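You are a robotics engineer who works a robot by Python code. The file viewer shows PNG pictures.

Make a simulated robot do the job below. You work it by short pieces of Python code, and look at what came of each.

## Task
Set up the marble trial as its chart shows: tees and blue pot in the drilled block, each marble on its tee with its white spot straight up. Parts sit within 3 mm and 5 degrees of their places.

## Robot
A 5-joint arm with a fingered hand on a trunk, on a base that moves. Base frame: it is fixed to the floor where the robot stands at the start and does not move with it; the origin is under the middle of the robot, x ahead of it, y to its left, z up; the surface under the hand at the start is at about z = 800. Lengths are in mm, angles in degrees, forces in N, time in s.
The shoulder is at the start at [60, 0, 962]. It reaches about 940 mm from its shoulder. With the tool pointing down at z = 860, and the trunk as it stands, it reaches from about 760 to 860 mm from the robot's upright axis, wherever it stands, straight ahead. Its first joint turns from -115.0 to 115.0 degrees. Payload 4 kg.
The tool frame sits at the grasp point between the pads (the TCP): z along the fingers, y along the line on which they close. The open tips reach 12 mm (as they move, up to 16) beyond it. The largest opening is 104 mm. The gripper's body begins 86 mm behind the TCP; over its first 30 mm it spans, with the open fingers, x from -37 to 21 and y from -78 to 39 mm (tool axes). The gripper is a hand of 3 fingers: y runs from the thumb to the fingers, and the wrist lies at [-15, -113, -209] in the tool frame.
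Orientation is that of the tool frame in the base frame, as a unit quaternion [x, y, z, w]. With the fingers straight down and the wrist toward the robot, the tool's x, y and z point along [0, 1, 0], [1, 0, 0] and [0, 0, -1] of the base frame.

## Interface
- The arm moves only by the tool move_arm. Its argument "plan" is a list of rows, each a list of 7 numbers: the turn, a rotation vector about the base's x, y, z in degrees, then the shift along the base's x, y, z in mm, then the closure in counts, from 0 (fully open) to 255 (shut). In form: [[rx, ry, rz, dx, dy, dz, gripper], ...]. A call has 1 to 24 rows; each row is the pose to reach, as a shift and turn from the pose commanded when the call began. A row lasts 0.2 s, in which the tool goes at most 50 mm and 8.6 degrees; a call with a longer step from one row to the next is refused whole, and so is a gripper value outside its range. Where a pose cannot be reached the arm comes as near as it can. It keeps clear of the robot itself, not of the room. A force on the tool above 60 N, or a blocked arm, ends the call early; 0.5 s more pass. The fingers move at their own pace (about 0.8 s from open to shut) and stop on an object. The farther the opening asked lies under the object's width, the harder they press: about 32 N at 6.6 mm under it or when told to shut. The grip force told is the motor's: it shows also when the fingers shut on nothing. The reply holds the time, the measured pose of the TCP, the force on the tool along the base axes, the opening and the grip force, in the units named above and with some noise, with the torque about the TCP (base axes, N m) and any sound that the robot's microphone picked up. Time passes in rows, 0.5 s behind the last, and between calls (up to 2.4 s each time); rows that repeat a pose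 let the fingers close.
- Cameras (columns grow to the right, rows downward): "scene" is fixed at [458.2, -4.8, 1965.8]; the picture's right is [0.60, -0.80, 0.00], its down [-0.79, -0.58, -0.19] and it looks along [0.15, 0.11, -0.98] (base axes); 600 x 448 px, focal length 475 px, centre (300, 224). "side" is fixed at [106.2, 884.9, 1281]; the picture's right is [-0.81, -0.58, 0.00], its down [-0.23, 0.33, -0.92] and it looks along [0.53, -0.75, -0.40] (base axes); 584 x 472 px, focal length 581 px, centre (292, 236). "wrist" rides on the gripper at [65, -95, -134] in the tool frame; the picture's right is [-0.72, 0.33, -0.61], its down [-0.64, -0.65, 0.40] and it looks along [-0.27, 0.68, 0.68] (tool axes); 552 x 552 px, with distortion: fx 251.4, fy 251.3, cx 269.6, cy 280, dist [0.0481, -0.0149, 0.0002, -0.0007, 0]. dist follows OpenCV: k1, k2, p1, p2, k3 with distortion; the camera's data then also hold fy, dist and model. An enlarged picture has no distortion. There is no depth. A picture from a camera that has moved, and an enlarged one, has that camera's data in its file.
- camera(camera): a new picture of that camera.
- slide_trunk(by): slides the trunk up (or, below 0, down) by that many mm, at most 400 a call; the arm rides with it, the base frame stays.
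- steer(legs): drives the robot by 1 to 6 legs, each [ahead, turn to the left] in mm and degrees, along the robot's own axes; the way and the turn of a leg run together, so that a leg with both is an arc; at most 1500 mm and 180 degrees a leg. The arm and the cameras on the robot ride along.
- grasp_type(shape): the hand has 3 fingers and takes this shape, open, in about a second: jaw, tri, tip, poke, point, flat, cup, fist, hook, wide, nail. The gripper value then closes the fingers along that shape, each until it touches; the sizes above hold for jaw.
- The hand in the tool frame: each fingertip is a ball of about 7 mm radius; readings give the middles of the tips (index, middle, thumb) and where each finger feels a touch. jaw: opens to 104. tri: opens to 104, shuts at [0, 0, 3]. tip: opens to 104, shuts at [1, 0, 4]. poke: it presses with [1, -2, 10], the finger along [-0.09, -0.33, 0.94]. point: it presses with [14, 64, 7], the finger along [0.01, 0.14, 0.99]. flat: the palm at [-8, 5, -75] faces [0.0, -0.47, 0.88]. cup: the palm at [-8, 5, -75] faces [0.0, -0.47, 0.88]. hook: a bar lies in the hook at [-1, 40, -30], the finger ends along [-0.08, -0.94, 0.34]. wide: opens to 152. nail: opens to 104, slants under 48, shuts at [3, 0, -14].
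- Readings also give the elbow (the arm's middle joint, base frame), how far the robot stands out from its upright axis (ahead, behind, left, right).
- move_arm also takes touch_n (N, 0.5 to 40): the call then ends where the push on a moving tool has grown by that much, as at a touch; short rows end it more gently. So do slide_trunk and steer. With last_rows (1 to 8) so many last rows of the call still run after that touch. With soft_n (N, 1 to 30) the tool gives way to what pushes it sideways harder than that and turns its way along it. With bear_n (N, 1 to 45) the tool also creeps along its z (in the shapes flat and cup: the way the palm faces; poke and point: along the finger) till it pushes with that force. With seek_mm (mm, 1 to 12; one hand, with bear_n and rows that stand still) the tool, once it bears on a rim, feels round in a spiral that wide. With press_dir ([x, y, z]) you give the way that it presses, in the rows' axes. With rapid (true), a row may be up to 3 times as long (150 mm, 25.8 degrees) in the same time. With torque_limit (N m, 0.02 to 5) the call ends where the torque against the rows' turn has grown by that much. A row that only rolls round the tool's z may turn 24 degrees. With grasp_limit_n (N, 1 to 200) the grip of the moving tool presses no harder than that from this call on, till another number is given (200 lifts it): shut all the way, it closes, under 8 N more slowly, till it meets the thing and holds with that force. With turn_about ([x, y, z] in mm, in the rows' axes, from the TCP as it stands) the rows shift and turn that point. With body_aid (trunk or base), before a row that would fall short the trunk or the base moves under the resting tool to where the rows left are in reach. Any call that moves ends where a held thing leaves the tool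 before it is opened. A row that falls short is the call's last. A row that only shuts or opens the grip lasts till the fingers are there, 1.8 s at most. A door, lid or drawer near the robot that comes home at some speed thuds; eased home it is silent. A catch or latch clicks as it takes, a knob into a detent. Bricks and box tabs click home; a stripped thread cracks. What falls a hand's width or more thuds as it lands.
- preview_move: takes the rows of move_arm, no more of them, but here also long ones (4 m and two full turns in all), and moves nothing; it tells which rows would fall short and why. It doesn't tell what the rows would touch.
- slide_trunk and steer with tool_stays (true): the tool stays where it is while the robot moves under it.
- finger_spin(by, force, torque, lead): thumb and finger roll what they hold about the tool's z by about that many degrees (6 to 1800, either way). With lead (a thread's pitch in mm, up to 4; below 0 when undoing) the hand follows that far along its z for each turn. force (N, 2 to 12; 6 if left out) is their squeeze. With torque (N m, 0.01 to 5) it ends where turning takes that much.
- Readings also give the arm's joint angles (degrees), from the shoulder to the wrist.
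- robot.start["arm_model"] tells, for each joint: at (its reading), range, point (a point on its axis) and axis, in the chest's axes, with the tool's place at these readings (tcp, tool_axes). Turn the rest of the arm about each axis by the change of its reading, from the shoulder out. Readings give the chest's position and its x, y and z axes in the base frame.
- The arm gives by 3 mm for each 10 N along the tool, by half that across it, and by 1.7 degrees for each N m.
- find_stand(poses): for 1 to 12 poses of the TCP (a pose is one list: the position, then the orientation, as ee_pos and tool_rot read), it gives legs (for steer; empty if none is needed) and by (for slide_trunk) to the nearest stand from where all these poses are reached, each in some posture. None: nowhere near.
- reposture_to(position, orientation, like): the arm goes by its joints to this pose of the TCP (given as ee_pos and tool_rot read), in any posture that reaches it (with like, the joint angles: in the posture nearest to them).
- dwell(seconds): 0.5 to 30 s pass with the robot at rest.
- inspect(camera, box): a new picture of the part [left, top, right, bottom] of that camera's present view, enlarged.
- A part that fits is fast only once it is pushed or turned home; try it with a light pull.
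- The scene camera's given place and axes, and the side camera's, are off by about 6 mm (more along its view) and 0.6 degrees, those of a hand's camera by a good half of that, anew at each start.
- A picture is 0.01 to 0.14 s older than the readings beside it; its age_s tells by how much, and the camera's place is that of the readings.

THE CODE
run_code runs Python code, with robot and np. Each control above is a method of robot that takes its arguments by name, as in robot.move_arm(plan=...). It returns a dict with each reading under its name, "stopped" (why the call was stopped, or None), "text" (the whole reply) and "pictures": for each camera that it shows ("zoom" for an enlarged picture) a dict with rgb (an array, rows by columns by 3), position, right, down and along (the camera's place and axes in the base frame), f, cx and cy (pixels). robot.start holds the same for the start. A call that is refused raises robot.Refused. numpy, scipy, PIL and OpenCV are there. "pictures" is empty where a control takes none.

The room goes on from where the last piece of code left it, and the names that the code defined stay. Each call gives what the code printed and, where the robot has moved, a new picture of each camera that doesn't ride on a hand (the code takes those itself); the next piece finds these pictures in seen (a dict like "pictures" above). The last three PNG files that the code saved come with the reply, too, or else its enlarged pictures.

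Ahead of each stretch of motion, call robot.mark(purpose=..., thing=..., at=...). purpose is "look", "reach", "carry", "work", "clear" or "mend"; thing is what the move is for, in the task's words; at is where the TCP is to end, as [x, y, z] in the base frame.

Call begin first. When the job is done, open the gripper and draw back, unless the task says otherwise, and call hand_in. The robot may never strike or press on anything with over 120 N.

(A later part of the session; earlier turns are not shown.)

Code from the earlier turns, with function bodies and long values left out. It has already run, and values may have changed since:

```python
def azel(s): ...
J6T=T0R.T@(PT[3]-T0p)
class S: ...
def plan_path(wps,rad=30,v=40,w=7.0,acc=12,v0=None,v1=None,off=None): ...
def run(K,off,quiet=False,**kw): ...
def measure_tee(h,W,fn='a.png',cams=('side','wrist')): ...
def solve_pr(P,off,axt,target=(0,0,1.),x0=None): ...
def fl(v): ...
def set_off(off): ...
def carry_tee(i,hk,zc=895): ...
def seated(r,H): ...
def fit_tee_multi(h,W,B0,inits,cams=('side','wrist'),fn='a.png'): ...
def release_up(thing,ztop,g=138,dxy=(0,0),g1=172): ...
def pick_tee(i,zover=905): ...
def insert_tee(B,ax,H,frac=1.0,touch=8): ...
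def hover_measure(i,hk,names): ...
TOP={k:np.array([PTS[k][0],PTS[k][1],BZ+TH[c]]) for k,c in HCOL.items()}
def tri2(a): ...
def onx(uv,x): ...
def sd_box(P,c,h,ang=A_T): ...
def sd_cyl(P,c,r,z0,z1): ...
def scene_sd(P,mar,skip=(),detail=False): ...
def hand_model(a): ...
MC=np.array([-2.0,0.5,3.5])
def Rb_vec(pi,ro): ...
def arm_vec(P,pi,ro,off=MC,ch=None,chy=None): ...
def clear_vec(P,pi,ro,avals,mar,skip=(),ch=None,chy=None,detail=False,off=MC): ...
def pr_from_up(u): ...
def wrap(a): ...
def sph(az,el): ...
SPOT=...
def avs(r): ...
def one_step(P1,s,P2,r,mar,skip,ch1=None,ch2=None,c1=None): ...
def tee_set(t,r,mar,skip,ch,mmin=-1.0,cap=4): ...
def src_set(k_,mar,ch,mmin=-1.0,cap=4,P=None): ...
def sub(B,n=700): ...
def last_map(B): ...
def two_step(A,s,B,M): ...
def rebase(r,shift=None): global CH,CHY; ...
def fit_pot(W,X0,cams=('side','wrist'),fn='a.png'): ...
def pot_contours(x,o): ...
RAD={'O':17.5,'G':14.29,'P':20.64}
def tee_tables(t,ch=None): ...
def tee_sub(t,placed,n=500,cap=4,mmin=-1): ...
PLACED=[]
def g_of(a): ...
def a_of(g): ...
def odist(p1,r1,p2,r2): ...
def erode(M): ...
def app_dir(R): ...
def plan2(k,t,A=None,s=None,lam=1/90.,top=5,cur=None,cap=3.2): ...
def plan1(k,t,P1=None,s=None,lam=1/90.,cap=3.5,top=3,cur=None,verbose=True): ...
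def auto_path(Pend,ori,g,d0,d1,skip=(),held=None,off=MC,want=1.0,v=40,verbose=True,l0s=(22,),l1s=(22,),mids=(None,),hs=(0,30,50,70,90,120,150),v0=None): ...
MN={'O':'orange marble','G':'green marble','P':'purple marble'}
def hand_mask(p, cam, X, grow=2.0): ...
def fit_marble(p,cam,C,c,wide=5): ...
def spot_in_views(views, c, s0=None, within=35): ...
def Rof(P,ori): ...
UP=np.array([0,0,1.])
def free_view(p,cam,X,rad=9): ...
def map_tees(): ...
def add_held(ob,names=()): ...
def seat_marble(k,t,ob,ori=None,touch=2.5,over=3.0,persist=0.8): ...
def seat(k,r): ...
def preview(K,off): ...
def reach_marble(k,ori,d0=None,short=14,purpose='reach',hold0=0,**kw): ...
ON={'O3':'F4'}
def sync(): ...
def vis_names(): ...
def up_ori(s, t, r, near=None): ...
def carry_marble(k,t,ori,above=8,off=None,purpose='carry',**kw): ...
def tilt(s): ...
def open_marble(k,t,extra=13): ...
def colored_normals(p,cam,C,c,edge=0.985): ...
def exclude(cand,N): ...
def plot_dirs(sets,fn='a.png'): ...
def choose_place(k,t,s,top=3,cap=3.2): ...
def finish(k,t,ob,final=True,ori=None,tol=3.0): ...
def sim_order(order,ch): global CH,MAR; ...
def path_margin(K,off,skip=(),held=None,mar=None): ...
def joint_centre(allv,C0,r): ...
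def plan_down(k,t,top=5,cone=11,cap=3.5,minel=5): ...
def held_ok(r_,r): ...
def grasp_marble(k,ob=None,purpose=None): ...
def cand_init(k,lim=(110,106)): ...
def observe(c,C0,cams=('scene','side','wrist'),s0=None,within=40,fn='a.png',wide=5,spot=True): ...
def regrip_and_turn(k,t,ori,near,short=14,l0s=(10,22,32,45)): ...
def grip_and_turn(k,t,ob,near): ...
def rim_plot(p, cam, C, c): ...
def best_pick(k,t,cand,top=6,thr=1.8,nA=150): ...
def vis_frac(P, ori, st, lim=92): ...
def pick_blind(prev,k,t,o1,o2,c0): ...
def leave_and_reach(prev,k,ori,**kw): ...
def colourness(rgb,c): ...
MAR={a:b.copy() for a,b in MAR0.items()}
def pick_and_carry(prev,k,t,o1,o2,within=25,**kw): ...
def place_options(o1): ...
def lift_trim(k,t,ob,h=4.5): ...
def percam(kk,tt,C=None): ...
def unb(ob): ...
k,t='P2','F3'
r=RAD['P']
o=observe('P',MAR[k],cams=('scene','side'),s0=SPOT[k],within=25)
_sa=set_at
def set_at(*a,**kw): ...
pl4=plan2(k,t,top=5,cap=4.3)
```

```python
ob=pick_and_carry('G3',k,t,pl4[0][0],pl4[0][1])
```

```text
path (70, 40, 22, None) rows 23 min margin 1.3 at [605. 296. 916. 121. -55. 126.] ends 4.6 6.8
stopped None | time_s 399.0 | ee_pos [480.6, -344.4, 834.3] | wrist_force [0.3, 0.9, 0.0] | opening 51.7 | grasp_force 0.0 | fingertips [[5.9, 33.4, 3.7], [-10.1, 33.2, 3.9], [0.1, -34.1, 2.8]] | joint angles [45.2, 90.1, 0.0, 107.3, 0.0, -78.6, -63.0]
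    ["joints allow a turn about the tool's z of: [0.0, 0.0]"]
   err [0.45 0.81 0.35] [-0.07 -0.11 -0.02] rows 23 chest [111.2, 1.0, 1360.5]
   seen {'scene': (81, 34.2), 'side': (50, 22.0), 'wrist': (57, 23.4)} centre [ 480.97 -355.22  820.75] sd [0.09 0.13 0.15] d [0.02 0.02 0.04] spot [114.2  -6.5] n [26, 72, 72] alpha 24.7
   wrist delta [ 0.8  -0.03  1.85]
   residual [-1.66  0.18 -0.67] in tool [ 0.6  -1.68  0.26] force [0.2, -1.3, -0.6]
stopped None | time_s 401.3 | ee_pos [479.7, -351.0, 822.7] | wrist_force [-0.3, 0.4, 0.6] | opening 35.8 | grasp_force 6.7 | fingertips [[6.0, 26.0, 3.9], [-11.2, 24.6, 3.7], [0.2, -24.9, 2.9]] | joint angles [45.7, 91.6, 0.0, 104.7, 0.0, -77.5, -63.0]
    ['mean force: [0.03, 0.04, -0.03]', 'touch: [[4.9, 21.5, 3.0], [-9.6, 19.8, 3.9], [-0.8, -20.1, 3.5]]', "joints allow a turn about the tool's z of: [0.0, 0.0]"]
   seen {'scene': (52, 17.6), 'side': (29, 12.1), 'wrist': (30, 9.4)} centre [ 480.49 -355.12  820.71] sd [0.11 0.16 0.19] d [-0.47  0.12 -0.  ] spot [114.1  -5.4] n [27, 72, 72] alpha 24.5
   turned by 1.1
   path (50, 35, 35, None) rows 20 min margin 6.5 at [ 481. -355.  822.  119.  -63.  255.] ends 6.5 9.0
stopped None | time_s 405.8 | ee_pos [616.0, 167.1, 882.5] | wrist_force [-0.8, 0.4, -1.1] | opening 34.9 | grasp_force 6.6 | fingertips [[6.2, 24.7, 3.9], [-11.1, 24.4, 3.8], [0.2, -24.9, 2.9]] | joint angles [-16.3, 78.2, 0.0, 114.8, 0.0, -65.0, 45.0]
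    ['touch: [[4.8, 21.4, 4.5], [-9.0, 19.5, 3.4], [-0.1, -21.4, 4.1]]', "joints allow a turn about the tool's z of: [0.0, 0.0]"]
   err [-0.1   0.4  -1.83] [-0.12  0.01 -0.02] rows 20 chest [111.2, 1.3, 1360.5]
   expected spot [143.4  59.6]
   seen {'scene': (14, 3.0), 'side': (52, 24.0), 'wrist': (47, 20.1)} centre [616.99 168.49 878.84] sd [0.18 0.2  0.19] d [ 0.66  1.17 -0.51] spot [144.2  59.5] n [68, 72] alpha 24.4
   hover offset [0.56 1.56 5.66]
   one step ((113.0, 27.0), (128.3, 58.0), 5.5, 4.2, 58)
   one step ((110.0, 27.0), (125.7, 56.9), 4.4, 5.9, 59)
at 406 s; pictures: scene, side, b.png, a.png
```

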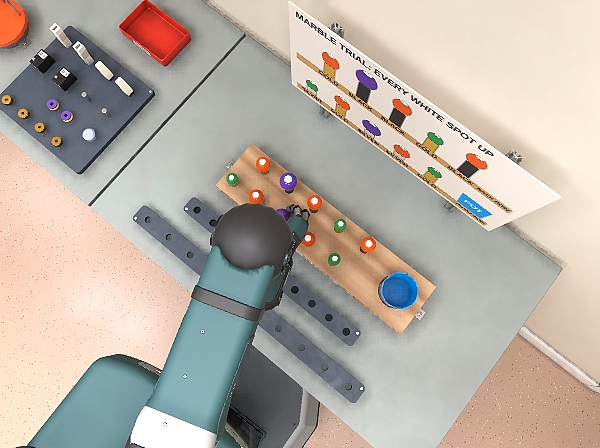

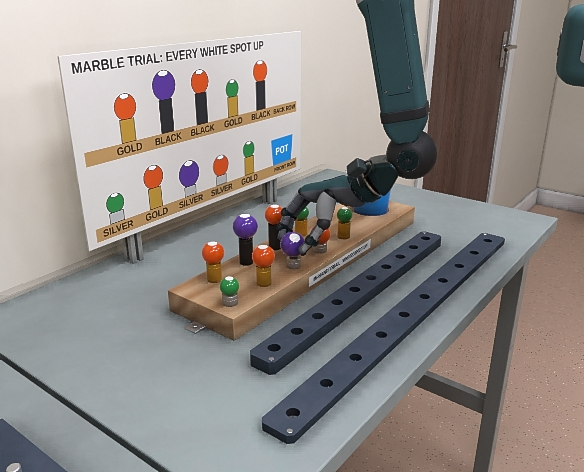

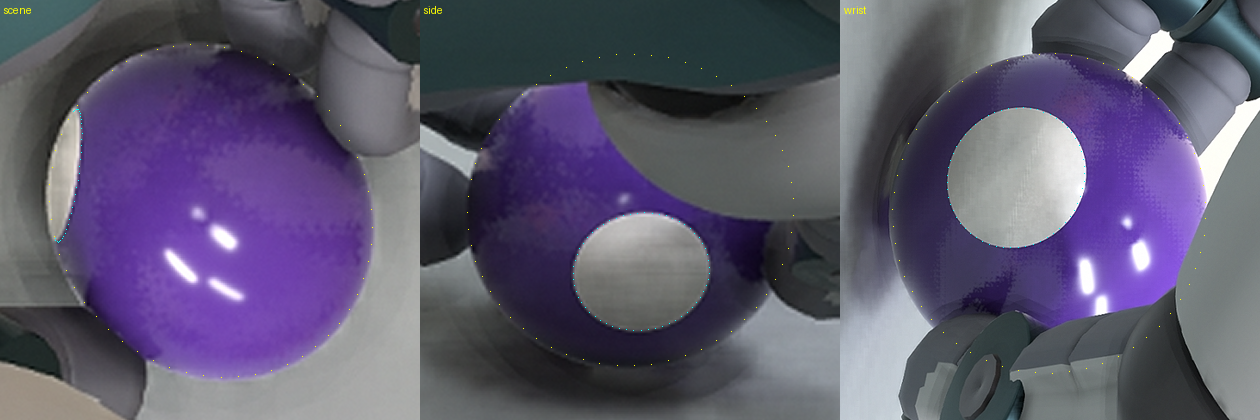

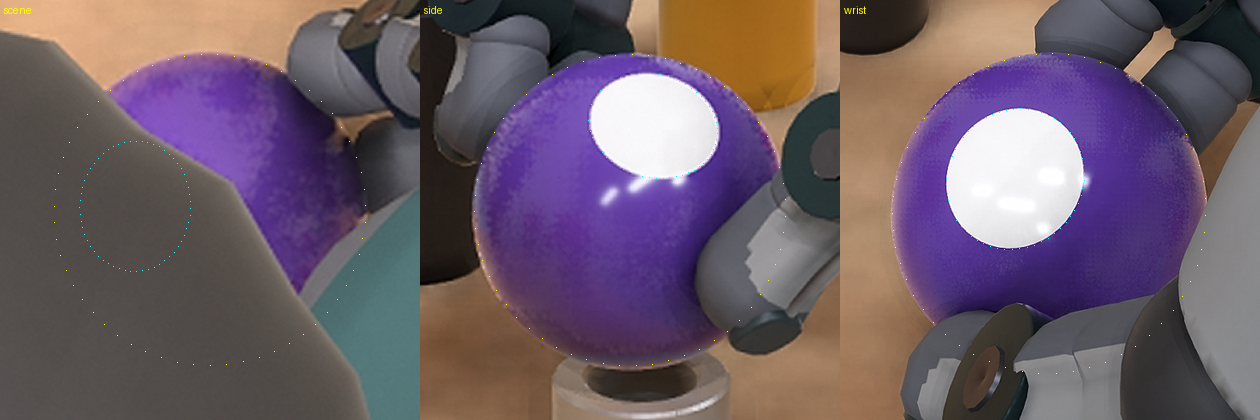

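```python
o3,ok=finish(k,t,ob,final=False); print(ok, azel(SPOT[k]))
r1=plan1(k,t,cap=4.6)
```

```text
stopped stopped in row 4: the force on the tool changed by as much as was asked; the commanded pose now lies on the row's line, as far along as the tool got | time_s 407.2 | ee_pos [615.8, 164.8, 878.9] | wrist_force [-0.4, 0.1, 0.9] | opening 34.9 | grasp_force 6.7 | fingertips [[6.2, 24.7, 3.9], [-11.1, 24.4, 3.8], [0.9, -25.9, 3.4]] | joint angles [-16.1, 79.1, 0.0, 114.3, 0.0, -65.3, 44.9]
    ['touch: [[5.1, 20.9, 4.9], [-9.3, 18.9, 3.8], [-0.8, -21.2, 3.5]]', "joints allow a turn about the tool's z of: [0.0, 0.0]", "stopped in row 4: the force on the tool changed by as much as was asked; the commanded pose now lies on the row's line, as far along as the tool got"]
   err [0. 0. 0.] [0. 0. 0.] rows 4 chest [111.1, 1.2, 1360.5]
   centre by reading - seat [ 0.36 -0.74  2.06]
   seen {'scene': (19, 6.4), 'side': (45, 19.0), 'wrist': (50, 21.0)} centre [615.74 167.18 873.78] sd [0.15 0.16 0.19] d [-1.04  0.99 -1.46] spot [143.7  59.4] n [68, 72] alpha 24.4
   seated offset [-0.68  0.25  0.61] tilt 30.6
   opening 52.3 force [-0.5, -0.2, 0.2]
   seen {'scene': (16, 4.6), 'side': (55, 26.3), 'wrist': (49, 21.5)} centre [615.88 167.36 873.74] sd [0.15 0.17 0.18] d [-0.54  0.43  0.57] spot [143.2  60.9] n [69, 72] alpha 24.5
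   released offset [-0.54  0.43  0.57] tilt 29.1
True [143.2  60.9]
   one step ((113.0, 24.0), (127.2, 53.6), 5.0, 5.0, 59)
   one step ((113.0, 21.0), (127.1, 50.6), 4.6, 5.6, 61)
   one step ((116.0, 15.0), (129.6, 45.9), 4.9, 5.4, 66)
at 408 s; pictures: scene, side, b.png, a.png
```

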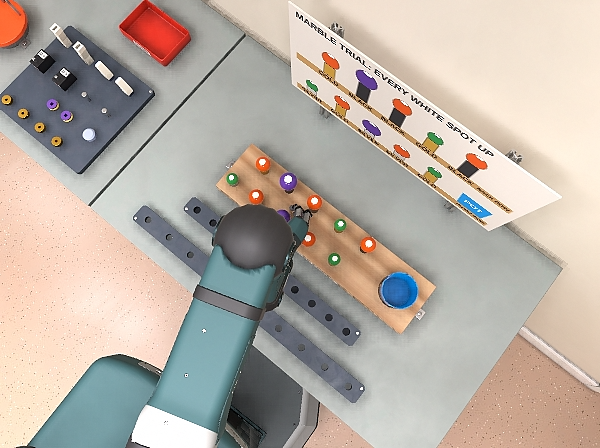

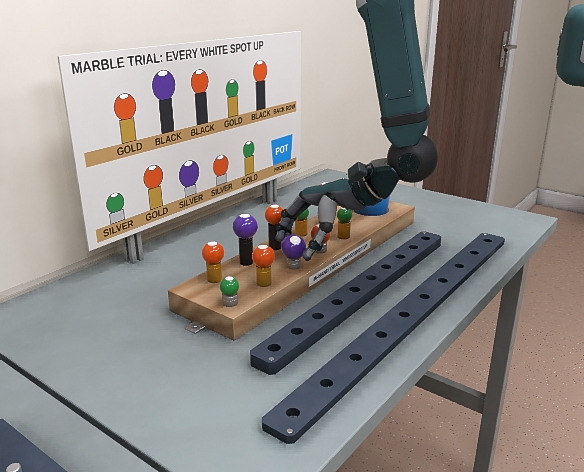

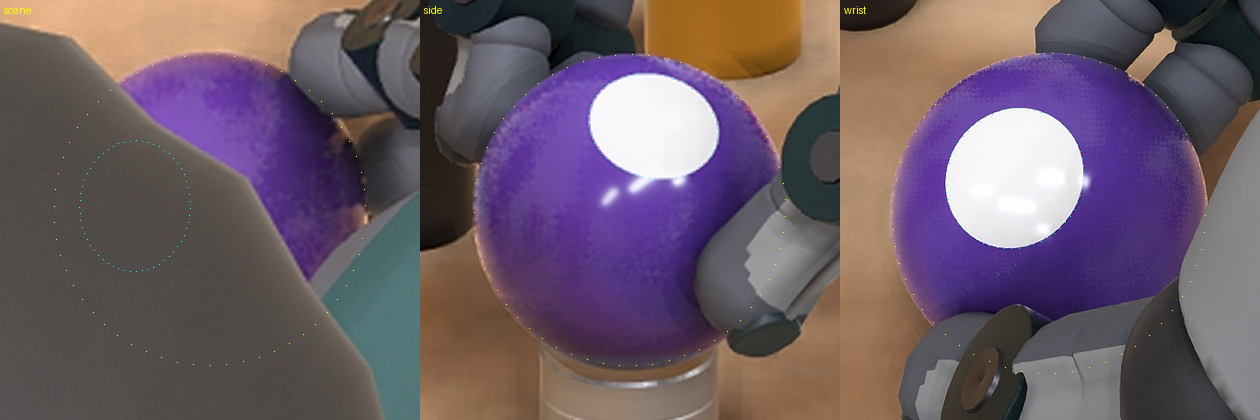

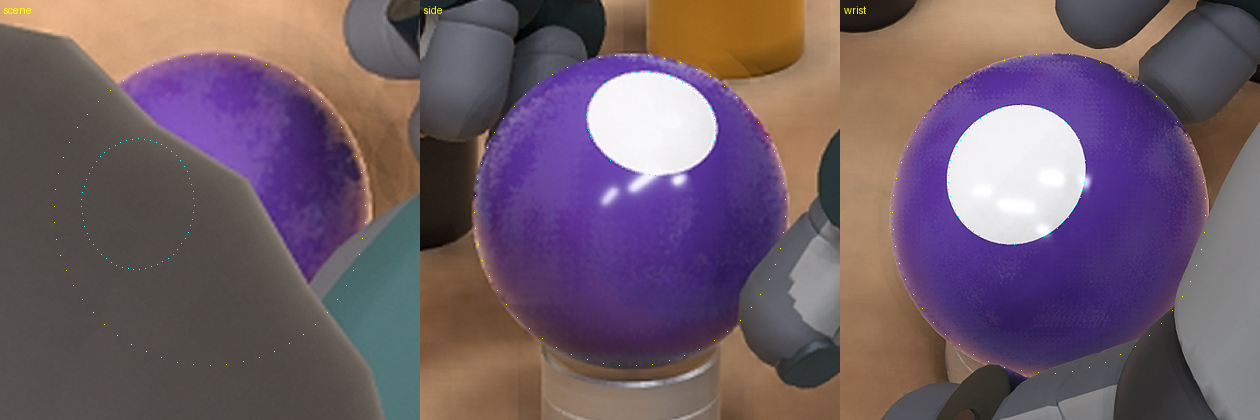

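```python
TOP[t]=TOP[t]+np.array([-0.3,0.25,0.3]); MAR[k]=seat(t,r)
ob=regrip_and_turn(k,t,r1[1],r1[2]); print(np.degrees(ob['s'][:2]))
```

```text
path (0, 10, 4, None) rows 8 min margin 3.8 at [617. 165. 875. 128.  45. 124.] ends 3.8 7.5
stopped None | time_s 410.1 | ee_pos [606.0, 164.9, 888.8] | wrist_force [-0.2, 0.0, -0.2] | opening 52.3 | grasp_force 0.0 | fingertips [[6.8, 33.3, 4.4], [-11.1, 33.7, 5.1], [0.4, -35.3, 3.9]] | joint angles [-17.3, 85.4, 0.0, 114.3, 0.0, -86.8, 24.4]
    ["joints allow a turn about the tool's z of: [0.0, 0.0]"]
   err [-1.79 -0.24 -0.38] [0.39 0.04 0.03] rows 8 chest [111.3, 1.2, 1360.5]
   seen {'scene': (18, 1.3), 'side': (65, 27.9), 'wrist': (60, 28.4)} centre [616.04 167.09 873.55] sd [0.18 0.19 0.18] d [-0.08 -0.09  0.07] spot [143.   61.2] n [69, 72] alpha 24.4
   wrist delta [0.32 0.79 0.38]
   residual [-2.37 -0.26 -0.16] in tool [-0.01 -2.19 -0.97] force [-0.3, -0.9, -0.4]
   residual [ 2.23  1.24 -1.56]
stopped None | time_s 413.5 | ee_pos [616.4, 169.5, 875.5] | wrist_force [0.5, -0.3, -0.7] | opening 36.8 | grasp_force 5.4 | fingertips [[6.2, 25.3, 3.9], [-11.4, 25.9, 3.8], [0.1, -26.5, 3.1]] | joint angles [-17.5, 87.0, 0.0, 110.8, 0.0, -84.9, 24.5]
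    ['mean force: [-0.09, 0.2, -0.15]', 'touch: [[4.0, 20.1, 2.6], [-10.6, 20.3, 3.1], [-1.4, -19.6, 1.7]]', "joints allow a turn about the tool's z of: [0.0, 0.0]"]
   seen {'scene': (21, 2.1), 'side': (54, 23.1), 'wrist': (45, 15.7)} centre [616.9  166.37 873.93] sd [0.17 0.17 0.18] d [ 0.77 -0.81  0.45] spot [142.5  62.8] n [69, 72] alpha 24.4
   turned by 1.6
   final [126.1  52.2] [6.41] [('joint', array([33.43]))]
   path (0, 12, 4, None) rows 8 min margin 3.2 at [619. 169. 875. 113.  24. 255.] ends 3.2 9.0
stopped None | time_s 415.6 | ee_pos [614.7, 168.1, 882.8] | wrist_force [-0.8, 0.1, -0.1] | opening 36.8 | grasp_force 6.9 | fingertips [[6.1, 23.7, 3.9], [-10.6, 25.8, 5.0], [0.1, -26.5, 3.1]] | joint angles [-16.2, 80.0, 0.0, 114.7, 0.0, -68.6, 52.7]
    ['touch: [[4.5, 20.2, 2.7], [-9.6, 21.7, 3.0], [-1.2, -19.6, 2.1]]', "joints allow a turn about the tool's z of: [0.0, 0.0]"]
   err [-1.06  1.45 -1.78] [ 0.32  0.26 -0.03] rows 8 chest [111.3, 1.3, 1360.5]
   expected spot [-51.2  89.6]
   seen {'scene': (14, 3.8), 'side': (33, 11.8), 'wrist': (56, 27.5)} centre [613.52 164.36 880.59] sd [0.17 0.19 0.21] d [-1.53 -4.29  0.9 ] spot [-119.7   88.1] n [39, 70] alpha 24.8
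   hover offset [-2.61 -2.82  7.12] tilt 1.9
[-0.94 -1.64]
at 416 s; pictures: scene, side, b.png, a.png
```

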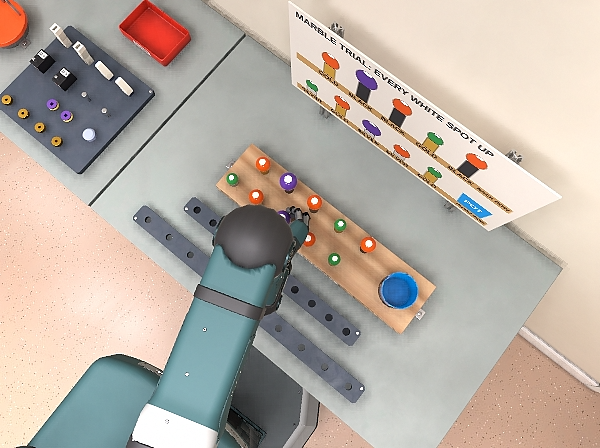

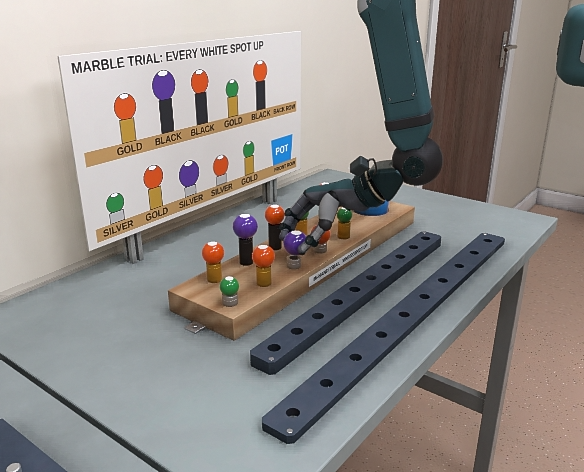

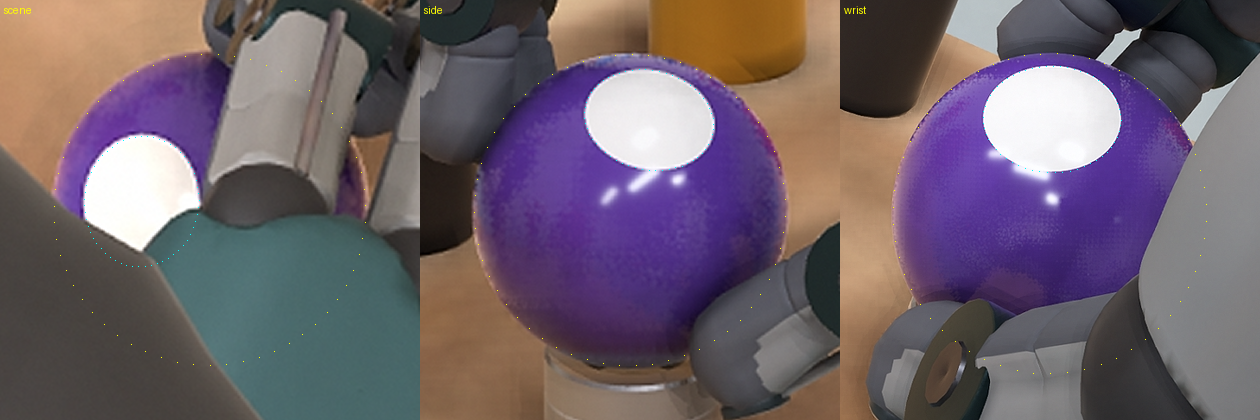

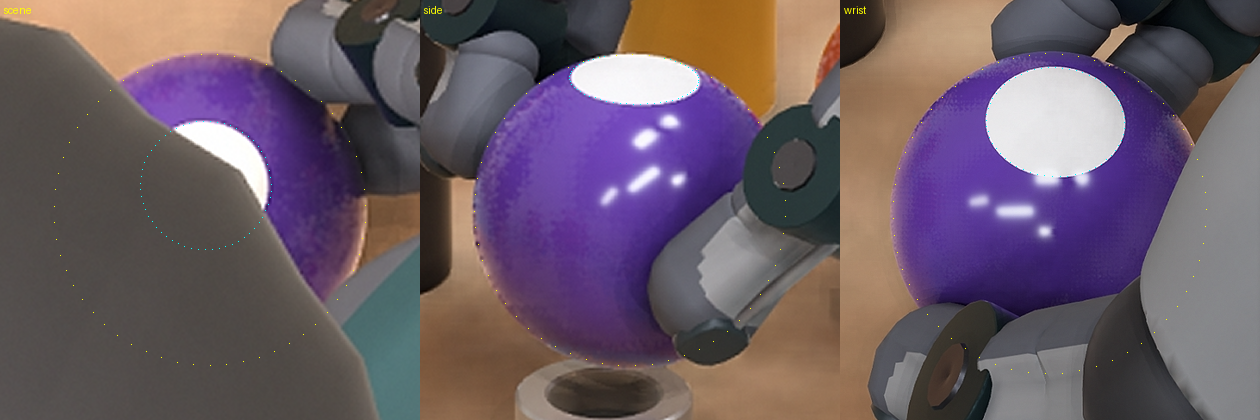

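```python
o3,ok=finish(k,t,ob); print(ok,np.degrees(o3['s'][:2]))
if ok: PLACED.append(t)
```

```text
trim to [127.4  50.5] margin [5.84]
stopped stopped in row 4: the force on the tool changed by as much as was asked; the commanded pose now lies on the row's line, as far along as the tool got | time_s 417.1 | ee_pos [616.3, 171.6, 878.7] | wrist_force [0.8, 0.4, -0.1] | opening 36.8 | grasp_force 6.9 | fingertips [[6.1, 23.7, 3.9], [-10.6, 25.8, 5.0], [0.0, -24.4, 3.4]] | joint angles [-16.6, 80.1, 0.0, 113.3, 0.0, -66.0, 50.9]
    ['touch: [[4.3, 20.3, 3.1], [-9.9, 21.5, 3.5], [-0.6, -19.8, 1.7]]', "joints allow a turn about the tool's z of: [0.0, 0.0]", "stopped in row 4: the force on the tool changed by as much as was asked; the commanded pose now lies on the row's line, as far along as the tool got"]
   err [0. 0. 0.] [0. 0. 0.] rows 4 chest [111.1, 1.1, 1360.5]
   centre by reading - seat [-0.93  0.59  3.14]
   seen {'scene': (16, 4.2), 'side': (33, 11.7), 'wrist': (49, 20.7)} centre [616.02 168.24 873.9 ] sd [0.16 0.17 0.2 ] d [ 0.83  0.47 -2.71] spot [154.4  89.8] n [40, 70] alpha 24.1
   seated offset [-0.11  1.06  0.42] tilt 0.2
   opening 51.5 force [0.5, -0.5, -0.3]
   seen {'scene': (21, 8.2), 'side': (37, 13.0), 'wrist': (45, 18.6)} centre [616.07 167.42 873.78] sd [0.14 0.15 0.19] d [-0.06  0.24  0.3 ] spot [-92.6  88.2] n [39, 71] alpha 24.4
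   released offset [-0.06  0.24  0.3 ] tilt 1.8
True [-0.08 -1.77]
at 418 s; pictures: scene, side, b.png, a.png
```

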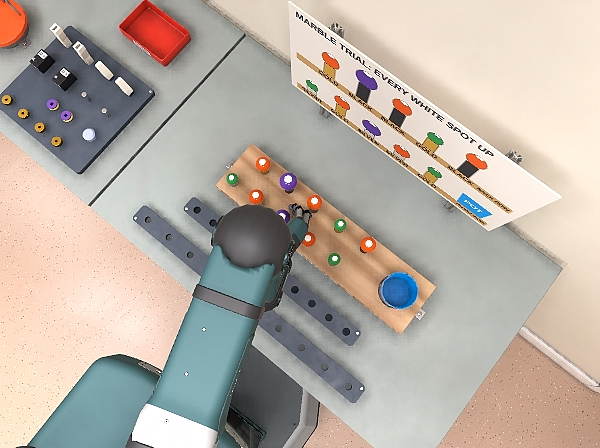

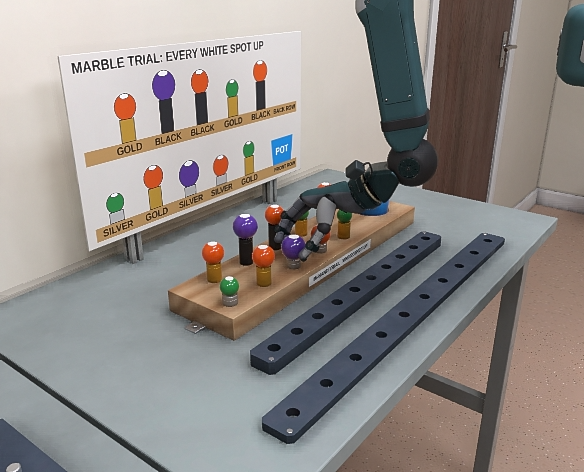

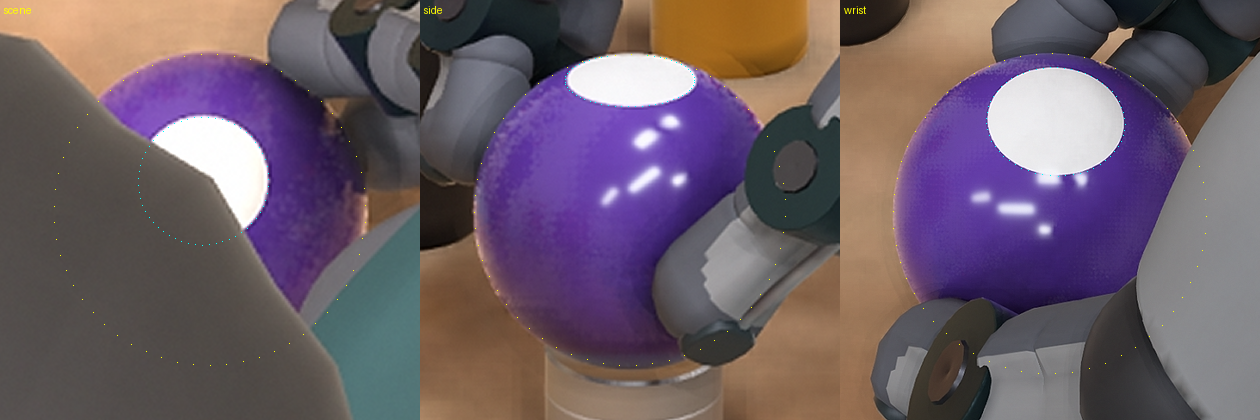

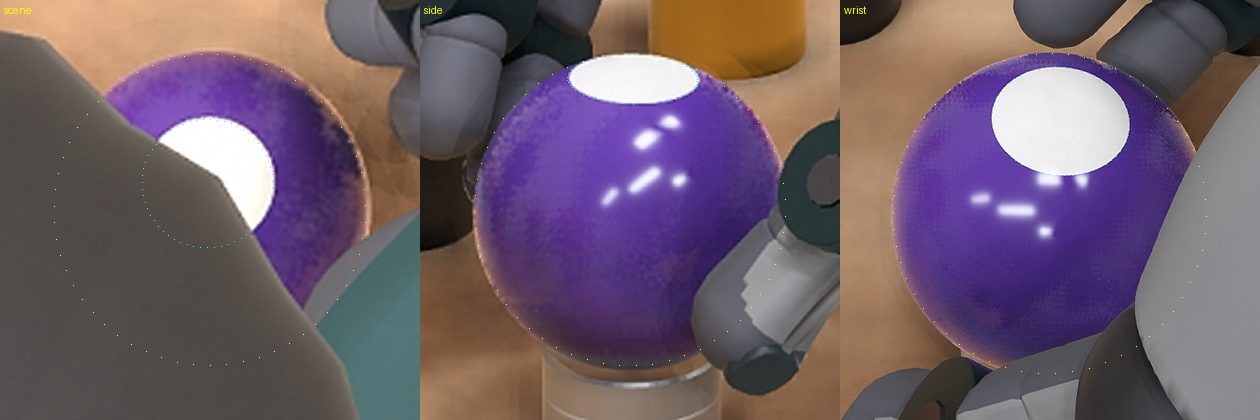

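```python
def segdist(a,b,c,d,n=25):
    A=a+np.linspace(0,1,n)[:,None]*(b-a); v=d-c; tt=np.clip(((A-c)@v)/(v@v),0,1); return np.linalg.norm(A-(c+tt[:,None]*v),axis=1).min()
cs=np.array([458.2,-4.8,1965.8]); cd=np.array([106.2,884.9,1281.])
for P in [(500,130,980),(470,130,980),(450,120,1000),(430,110,1000),(480,200,980)]:
    p,R,q,jm,E=arm_vec(np.array(P,float),S.pitch,S.roll,MC,None,None); W=p[0]+R[0]@J6T
    d=[min(min(segdist(a,b,c,MAR[m]) for m in MAR) for a,b in((p[0],W),(W,E[0]))) for c in (cs,cd)]
    print(P,q,jm,E[0],W,np.round(d))
```

```text
(500, 130, 980) [[-15.4   67.71 144.72 -85.03  50.9 ]] [2.28] [ 487.72   88.25 1454.61] [ 334.8    46.21 1135.3 ] [46. 52.]
(470, 130, 980) [[-16.81  70.9  147.56 -91.06  50.9 ]] [-0.56] [ 490.01   97.38 1436.2 ] [ 306.92   42.17 1135.3 ] [48. 70.]
(450, 120, 1000) [[-16.09  69.97 152.63 -95.19  50.9 ]] [-5.63] [ 489.96   93.   1441.63] [ 285.82   34.24 1155.3 ] [46. 98.]
(430, 110, 1000) [[ -15.25   73.79  154.45 -100.85   50.9 ]] [-7.45] [ 495.78   89.55 1419.31] [ 264.58   26.65 1155.3 ] [ 42. 118.]
(480, 200, 980) [[-27.02  66.37 143.14 -82.11  50.9 ]] [3.86] [ 461.67  149.14 1462.29] [ 335.06   84.66 1135.3 ] [71. 22.]
at 418 s; pictures: none, as the robot has not moved
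```

```python
for P in [(530,-60,980),(520,-100,980),(520,-130,980),(510,-160,980)]:
  for ori in [(S.pitch,S.roll),(135,25)]:
    p,R,q,jm,E=arm_vec(np.array(P,float),*ori,MC,None,None); W=p[0]+R[0]@J6T
    pts=list(MAR.values())+[np.array([645,-125,850.])]
    d=[[min(segdist(a,b,c,m) for a,b in((p[0],W),(W,E[0]))) for m in pts] for c in (cs,cd)]
    print(P,np.round(ori),q,jm,E[0].round(),np.round(np.min(np.array(d)[:,:10],1)),np.round(np.array(d)[:,10]))
set_off(MC)
K,m=auto_path((520,-100,980),(135,25),g_of(r+13),app_dir(S.R),np.array([0,0.8,-0.6]),skip=(k,),l0s=(35,45),l1s=(5,),hs=(0,),v0=2)
print(K.round(0)); print(path_margin(K,MC,(k,))[0].round(1)); print(path_margin(K,MC,())[0].round(1))
```

```text
(530, -60, 980) [127.  51.] [[ 15.5   66.66 143.51 -82.77  50.9 ]] [3.49] [ 486.  -86. 1461.] [ 96. 147.] [ 63. 112.]
(530, -60, 980) [135  25] [[ 14.01  57.17 143.71 -65.88  25.  ]] [3.29] [ 468.  -73. 1513.] [ 92. 146.] [ 69. 111.]
(520, -100, 980) [127.  51.] [[ 22.01  66.73 143.6  -82.93  50.9 ]] [3.4] [ 474. -121. 1460.] [133. 176.] [ 93. 138.]
(520, -100, 980) [135  25] [[ 20.52  57.22 143.81 -66.03  25.  ]] [3.19] [ 457. -106. 1513.] [125. 175.] [ 93. 137.]
(520, -130, 980) [127.  51.] [[ 26.3   65.89 142.51 -81.    50.9 ]] [4.49] [ 463. -143. 1465.] [159. 196.] [104. 155.]
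(520, -130, 980) [135  25] [[ 24.84  56.7  142.52 -64.23  25.  ]] [4.48] [ 447. -127. 1516.] [148. 195.] [103. 154.]
(510, -160, 980) [127.  51.] [[ 31.09  65.68 142.21 -80.49  50.9 ]] [4.79] [ 449. -167. 1466.] [186. 223.] [123. 177.]
(510, -160, 980) [135  25] [[ 29.64  56.58 142.17 -63.75  25.  ]] [4.83] [ 435. -149. 1516.] [173. 222.] [122. 176.]
   path (0, 35, 5, None) rows 12 min margin 3.9 at [617. 171. 878. 127.  51. 124.] ends 4.1 4.2
[[ 616.  170.  881.  127.   51.  124.]
 [ 614.  165.  896.  127.   51.  124.]
 [ 606.  146.  910.  128.   49.  124.]
 [ 595.  115.  920.  129.   46.  124.]
 [ 583.   80.  930.  130.   43.  124.]
 [ 570.   45.  939.  131.   39.  124.]
 [ 558.   10.  949.  132.   36.  124.]
 [ 545.  -26.  958.  133.   32.  124.]
 [ 534.  -57.  967.  134.   29.  124.]
 [ 526.  -80.  973.  135.   27.  124.]
 [ 521.  -94.  977.  135.   25.  124.]
 [ 520. -100.  980.  135.   25.  124.]]
[ 4.1  4.   3.9  3.9  4.   4.4  5.2  6.2  7.1  8.9 11.6 14.7 16.  16.2 14.5 10.8  9.2  9.5 11.1 14.3 18.9 18.2 17.2 16.4 15.5 14.7 13.8 13.1 12.3 11.6 10.8
 10.2  9.5  8.9  8.3  7.8  7.3  6.8  6.4  6.   5.8  5.5  5.2  5.   4.8  4.7  4.6  4.4  4.4  4.3  4.2  4.2]
[-0.9 -1.  -1.1 -1.1 -1.  -0.6  0.2  1.2  2.1  3.9  6.6  9.8 13.3 16.2 14.5 10.8  9.2  9.5 11.1 14.3 18.9 18.2 17.2 16.4 15.5 14.7 13.8 13.1 12.3 11.6 10.8
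 10.2  9.5  8.9  8.3  7.8  7.3  6.8  6.4  6.   5.8  5.5  5.2  5.   4.8  4.7  4.6  4.4  4.4  4.3  4.2  4.2]
at 418 s; pictures: none, as the robot has not moved
```

```python
P0=S.p+S.R@MC; d=app_dir(S.R)
wp=[(*(P0+d*45),S.pitch,S.roll,S.g),(575,95,960,129,45,S.g),(522,-100,980,134,30,0)]
K,off=plan_path(wp,rad=[(20,30),70],v=40,w=7.5,acc=10,v0=2,off=MC)
m,D=path_margin(K,MC,(k,)); print(len(K),m.round(1)); assert m.min()>2.5 and preview(K,MC)
robot.mark(purpose='clear',thing=MN['P'],at=fl(np.array([522,-100,980.])-Rof(np.array([522,-100,980.]),(134,30))@MC))
r_=run(K,MC)
```

```text
12 [ 4.1  3.9  3.9  3.9  4.   4.4  5.3  6.3  7.3  9.1 11.8 15.  17.2 18.5 21.5 22.3 21.  19.6 18.3 17.1 15.9 14.7 13.7 12.8 11.9 11.1 10.3  9.7  9.1  8.6  8.
  7.6  7.1  6.7  6.3  6.   5.7  5.4  5.2  5.   4.9  4.7  4.6  4.5  4.5  4.4  4.4  4.3  4.3  4.3  4.3  4.3]
stopped None | time_s 421.0 | ee_pos [521.0, -99.8, 981.2] | wrist_force [-0.9, -0.1, -0.1] | opening 97.2 | grasp_force 0.1 | fingertips [[5.5, 55.7, 3.7], [-11.3, 59.2, 3.6], [-0.7, -58.9, 2.4]] | joint angles [20.7, 59.0, 0.0, 143.7, 0.0, -68.8, 29.8]
    ["joints allow a turn about the tool's z of: [0.0, 0.0]"]
   err [-0.84 -0.8  -2.73] [-0.29  0.01  0.17] rows 12 chest [111.3, 1.2, 1360.5]
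at 421 s; pictures: scene, side
```

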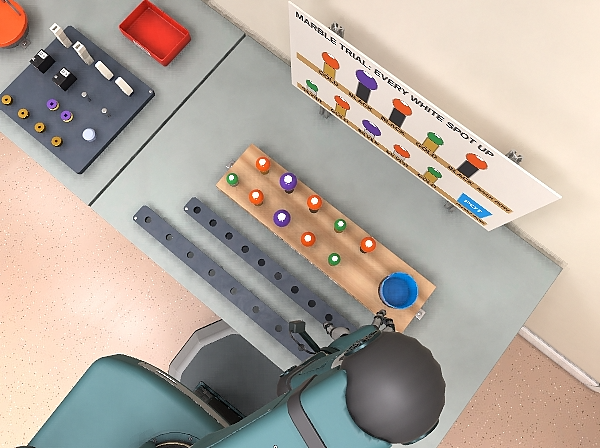

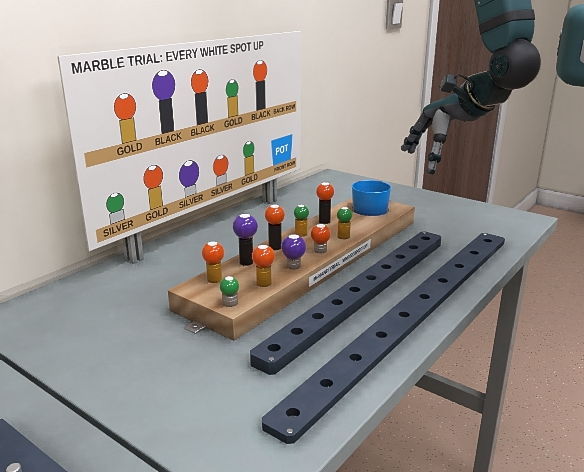

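```python
for kk,tt in sorted(ON.items(),key=lambda x:x[1]):
    c=kk[0]; o=observe(c,seat(tt,RAD[c]),cams=('scene','side'),s0=UP,within=20,wide=3,fn=None)
    print(tt,kk,'tilt',tilt(o['s']),percam(kk,tt))
from PIL import Image
z=robot.inspect(camera='side',box=[50,20,430,345])['pictures']['zoom']['rgb']; Image.fromarray(z).resize((z.shape[1]*2,z.shape[0]*2),Image.LANCZOS).save('a.png')
z=robot.inspect(camera='scene',box=[200,130,450,345])['pictures']['zoom']['rgb']; Image.fromarray(z).resize((z.shape[1]*2,z.shape[0]*2),Image.LANCZOS).save('b.png')
z=robot.inspect(camera='scene',box=[280,0,570,240])['pictures']['zoom']['rgb']; Image.fromarray(z).resize((z.shape[1]*2,z.shape[0]*2),Image.LANCZOS).save('c.png')
```

```text
seen {'scene': (102, 45.5), 'side': (89, 31.0)} centre [692.79 280.67 885.95] sd [0.09 0.09 0.13] d [-0.08 -0.12  0.16] spot [90.2 88.8] n [72, 41] alpha 24.5
B1 O5 tilt 1.2 {'scene': (104, 72, array([-0.1,  1.5])), 'side': (88, 39, array([ 0. , -0.4]))}
   seen {'scene': (83, 32.5), 'side': (66, 16.1)} centre [690.3  202.72 905.55] sd [0.09 0.1  0.15] d [ 0.05 -0.15  0.37] spot [-68.4  89.4] n [67, 37] alpha 24.4
B2 P1 tilt 0.6 {'scene': (81, 68, array([ 0.1, -0.3])), 'side': (66, 36, array([ 0.8, -1.4]))}
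   seen {'scene': (105, 49.7), 'side': (97, 38.1)} centre [687.05 124.88 901.88] sd [0.09 0.09 0.12] d [0.18 0.01 0.08] spot [126.   89.5] n [69, 38] alpha 24.4
B3 O2 tilt 0.5 {'scene': (109, 70, array([-0.4,  0.6])), 'side': (96, 36, array([-0.1, -1. ]))}
   seen {'scene': (78, 31.7), 'side': (57, 15.1)} centre [683.35  46.97 882.11] sd [0.09 0.11 0.16] d [ 0.03  0.01 -0.11] spot [-18.3  88. ] n [69, 36] alpha 24.3
B4 G2 tilt 2.0 {'scene': (77, 68, array([ 1.8, -0.3])), 'side': (58, 34, array([ 2.6, -1.7]))}
   seen {'scene': (119, 59.0), 'side': (91, 33.0)} centre [680.05 -31.14 901.72] sd [0.09 0.09 0.13] d [ 0.14 -0.11 -0.07] spot [112.3  88.2] n [69, 37] alpha 24.5
B5 O4 tilt 1.8 {'scene': (119, 70, array([-0.7,  1.9])), 'side': (92, 36, array([-0.8,  0.3]))}
   seen {'scene': (79, 32.2), 'side': (49, 14.4)} centre [623.07 322.81 866.35] sd [0.1  0.11 0.17] d [ 0.22 -0.27  0.13] spot [-157.8   87. ] n [68, 39] alpha 24.4
F1 G3 tilt 3.0 {'scene': (73, 69, array([-3. , -0.9])), 'side': (49, 39, array([-2.4, -1.5]))}
   seen {'scene': (95, 40.2), 'side': (74, 21.8)} centre [619.3  244.54 886.11] sd [0.09 0.09 0.14] d [ 0.26 -0.39  0.31] spot [38.3 87.4] n [71, 40] alpha 24.6
F2 O1 tilt 2.6 {'scene': (93, 72, array([2.1, 1.9])), 'side': (77, 40, array([1.5, 0.7]))}
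   seen {'scene': (80, 35.8), 'side': (47, 12.9)} centre [616.15 167.3  873.51] sd [0.1  0.1  0.18] d [0.02 0.12 0.04] spot [-93.1  88.1] n [71, 39] alpha 24.5
F3 P2 tilt 1.9 {'scene': (80, 71, array([-0.2, -1.7])), 'side': (47, 38, array([ 0.2, -2.5]))}
   seen {'scene': (97, 44.2), 'side': (84, 26.8)} centre [613.4   88.26 869.89] sd [0.09 0.09 0.13] d [ 0.09 -0.7   0.09] spot [149.6  86.8] n [72, 41] alpha 24.3
F4 O3 tilt 3.2 {'scene': (99, 72, array([-2.8,  2. ])), 'side': (85, 40, array([-2.3,  0.3]))}
   seen {'scene': (75, 32.9), 'side': (50, 10.7)} centre [610.18  11.42 882.33] sd [0.1  0.12 0.19] d [0.26 0.14 0.12] spot [-34.3  88.6] n [66, 35] alpha 24.4
F5 G1 tilt 1.4 {'scene': (79, 66, array([ 1.2, -0.9])), 'side': (51, 35, array([ 1.1, -0.7]))}
at 442 s; pictures: a.png, b.png, c.png
```

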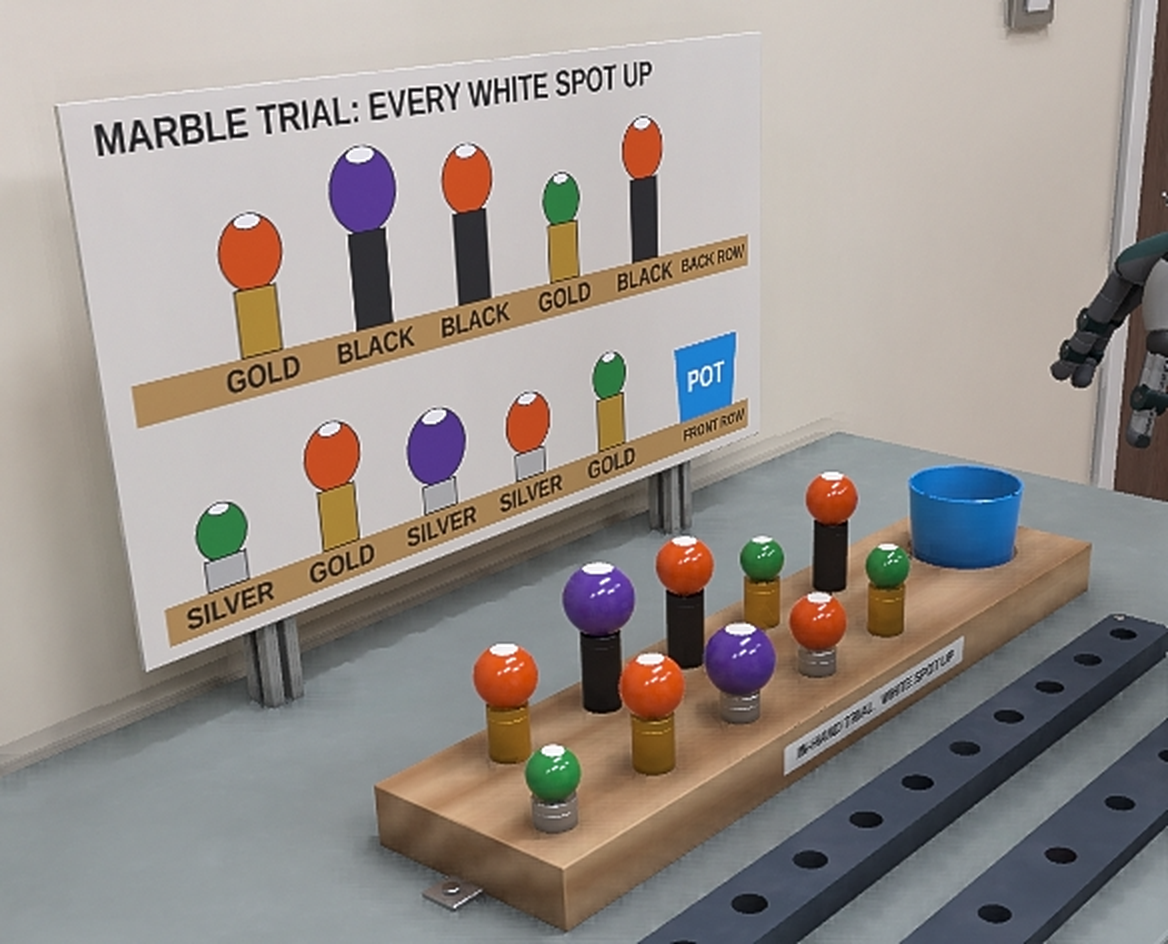

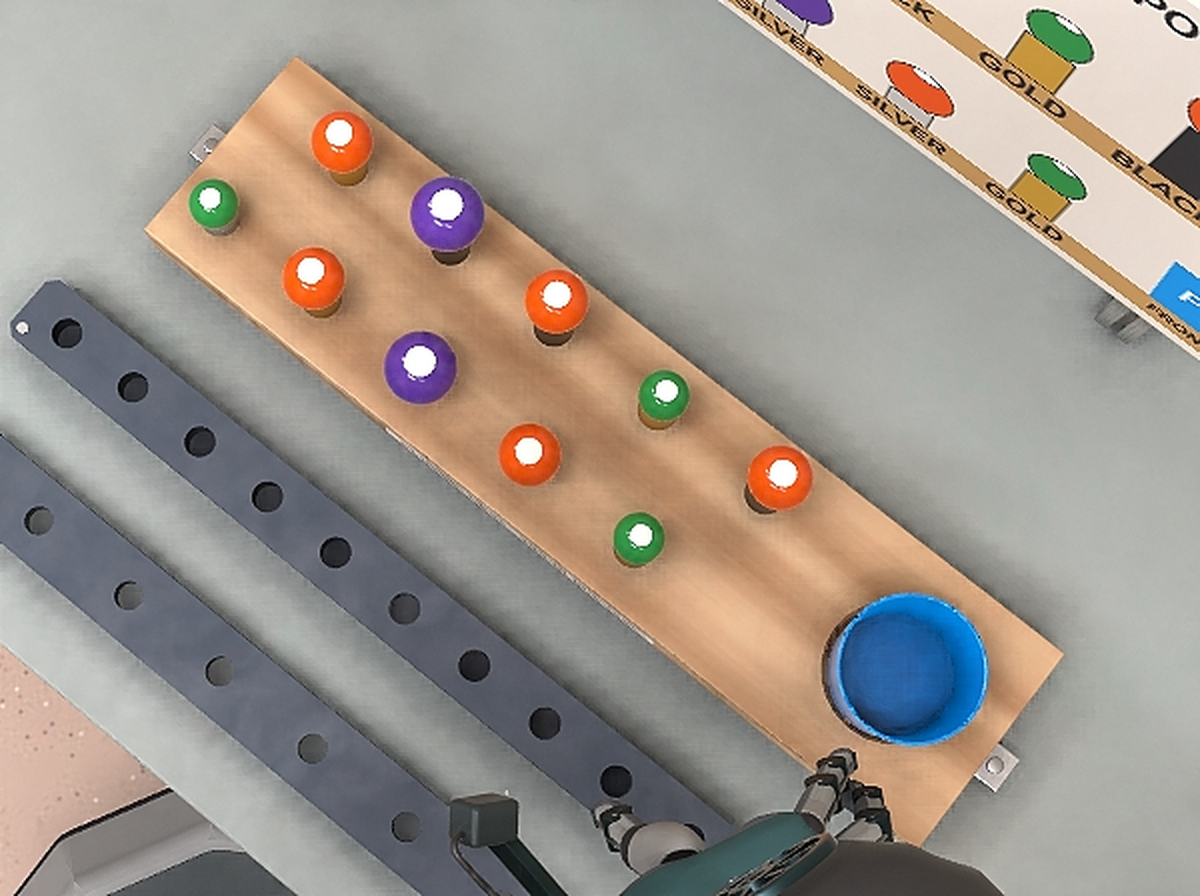

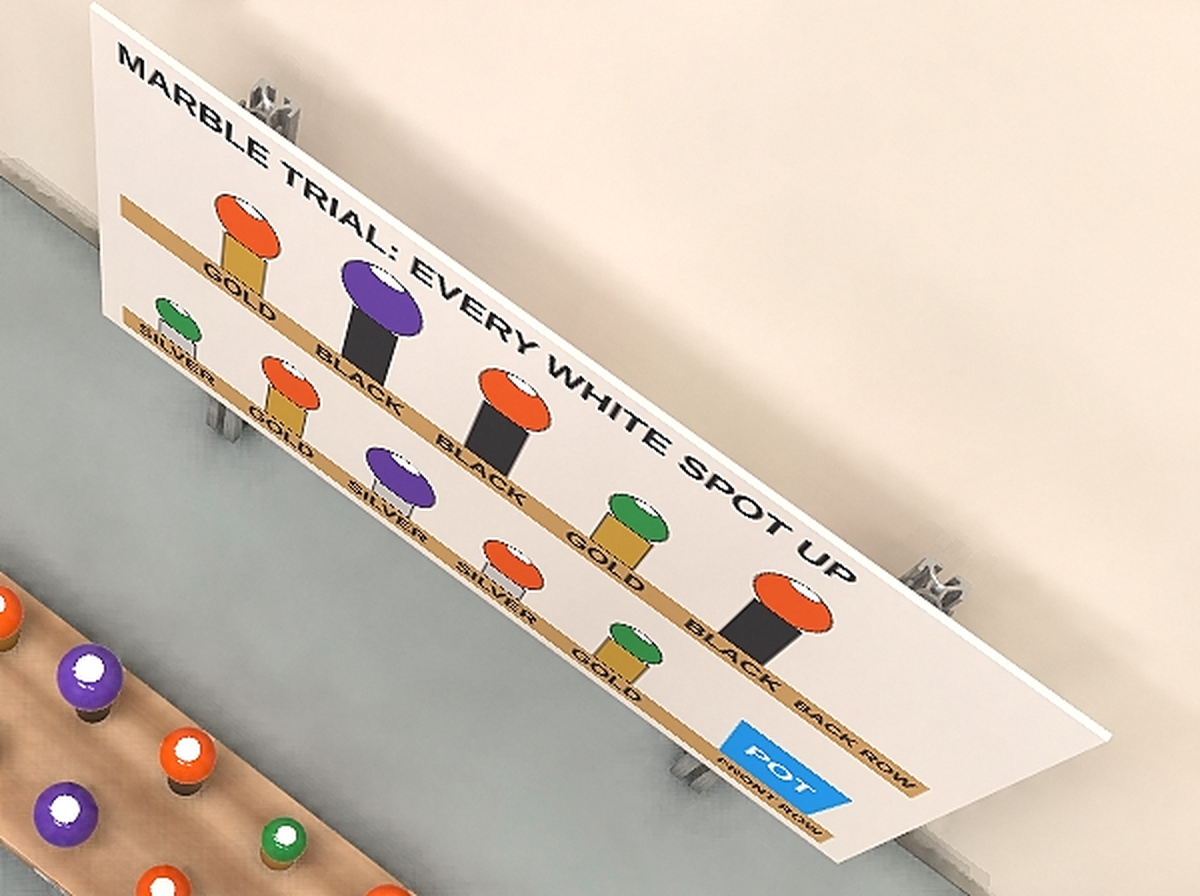

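```python
z1=robot.inspect(camera='side',box=[335,165,410,228])['pictures']['zoom']['rgb']
z2=robot.inspect(camera='scene',box=[362,260,437,318])['pictures']['zoom']['rgb']
Image.fromarray(z1).save('a.png'); Image.fromarray(z2).save('b.png')
z3=robot.inspect(camera='side',box=[190,170,365,315])['pictures']['zoom']['rgb']; Image.fromarray(z3).resize((z3.shape[1]*2,z3.shape[0]*2),Image.LANCZOS).save('c.png')
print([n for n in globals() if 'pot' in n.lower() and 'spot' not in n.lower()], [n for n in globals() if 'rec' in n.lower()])
```

```text
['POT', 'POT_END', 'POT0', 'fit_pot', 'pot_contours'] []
at 445 s; pictures: a.png, b.png, c.png
```

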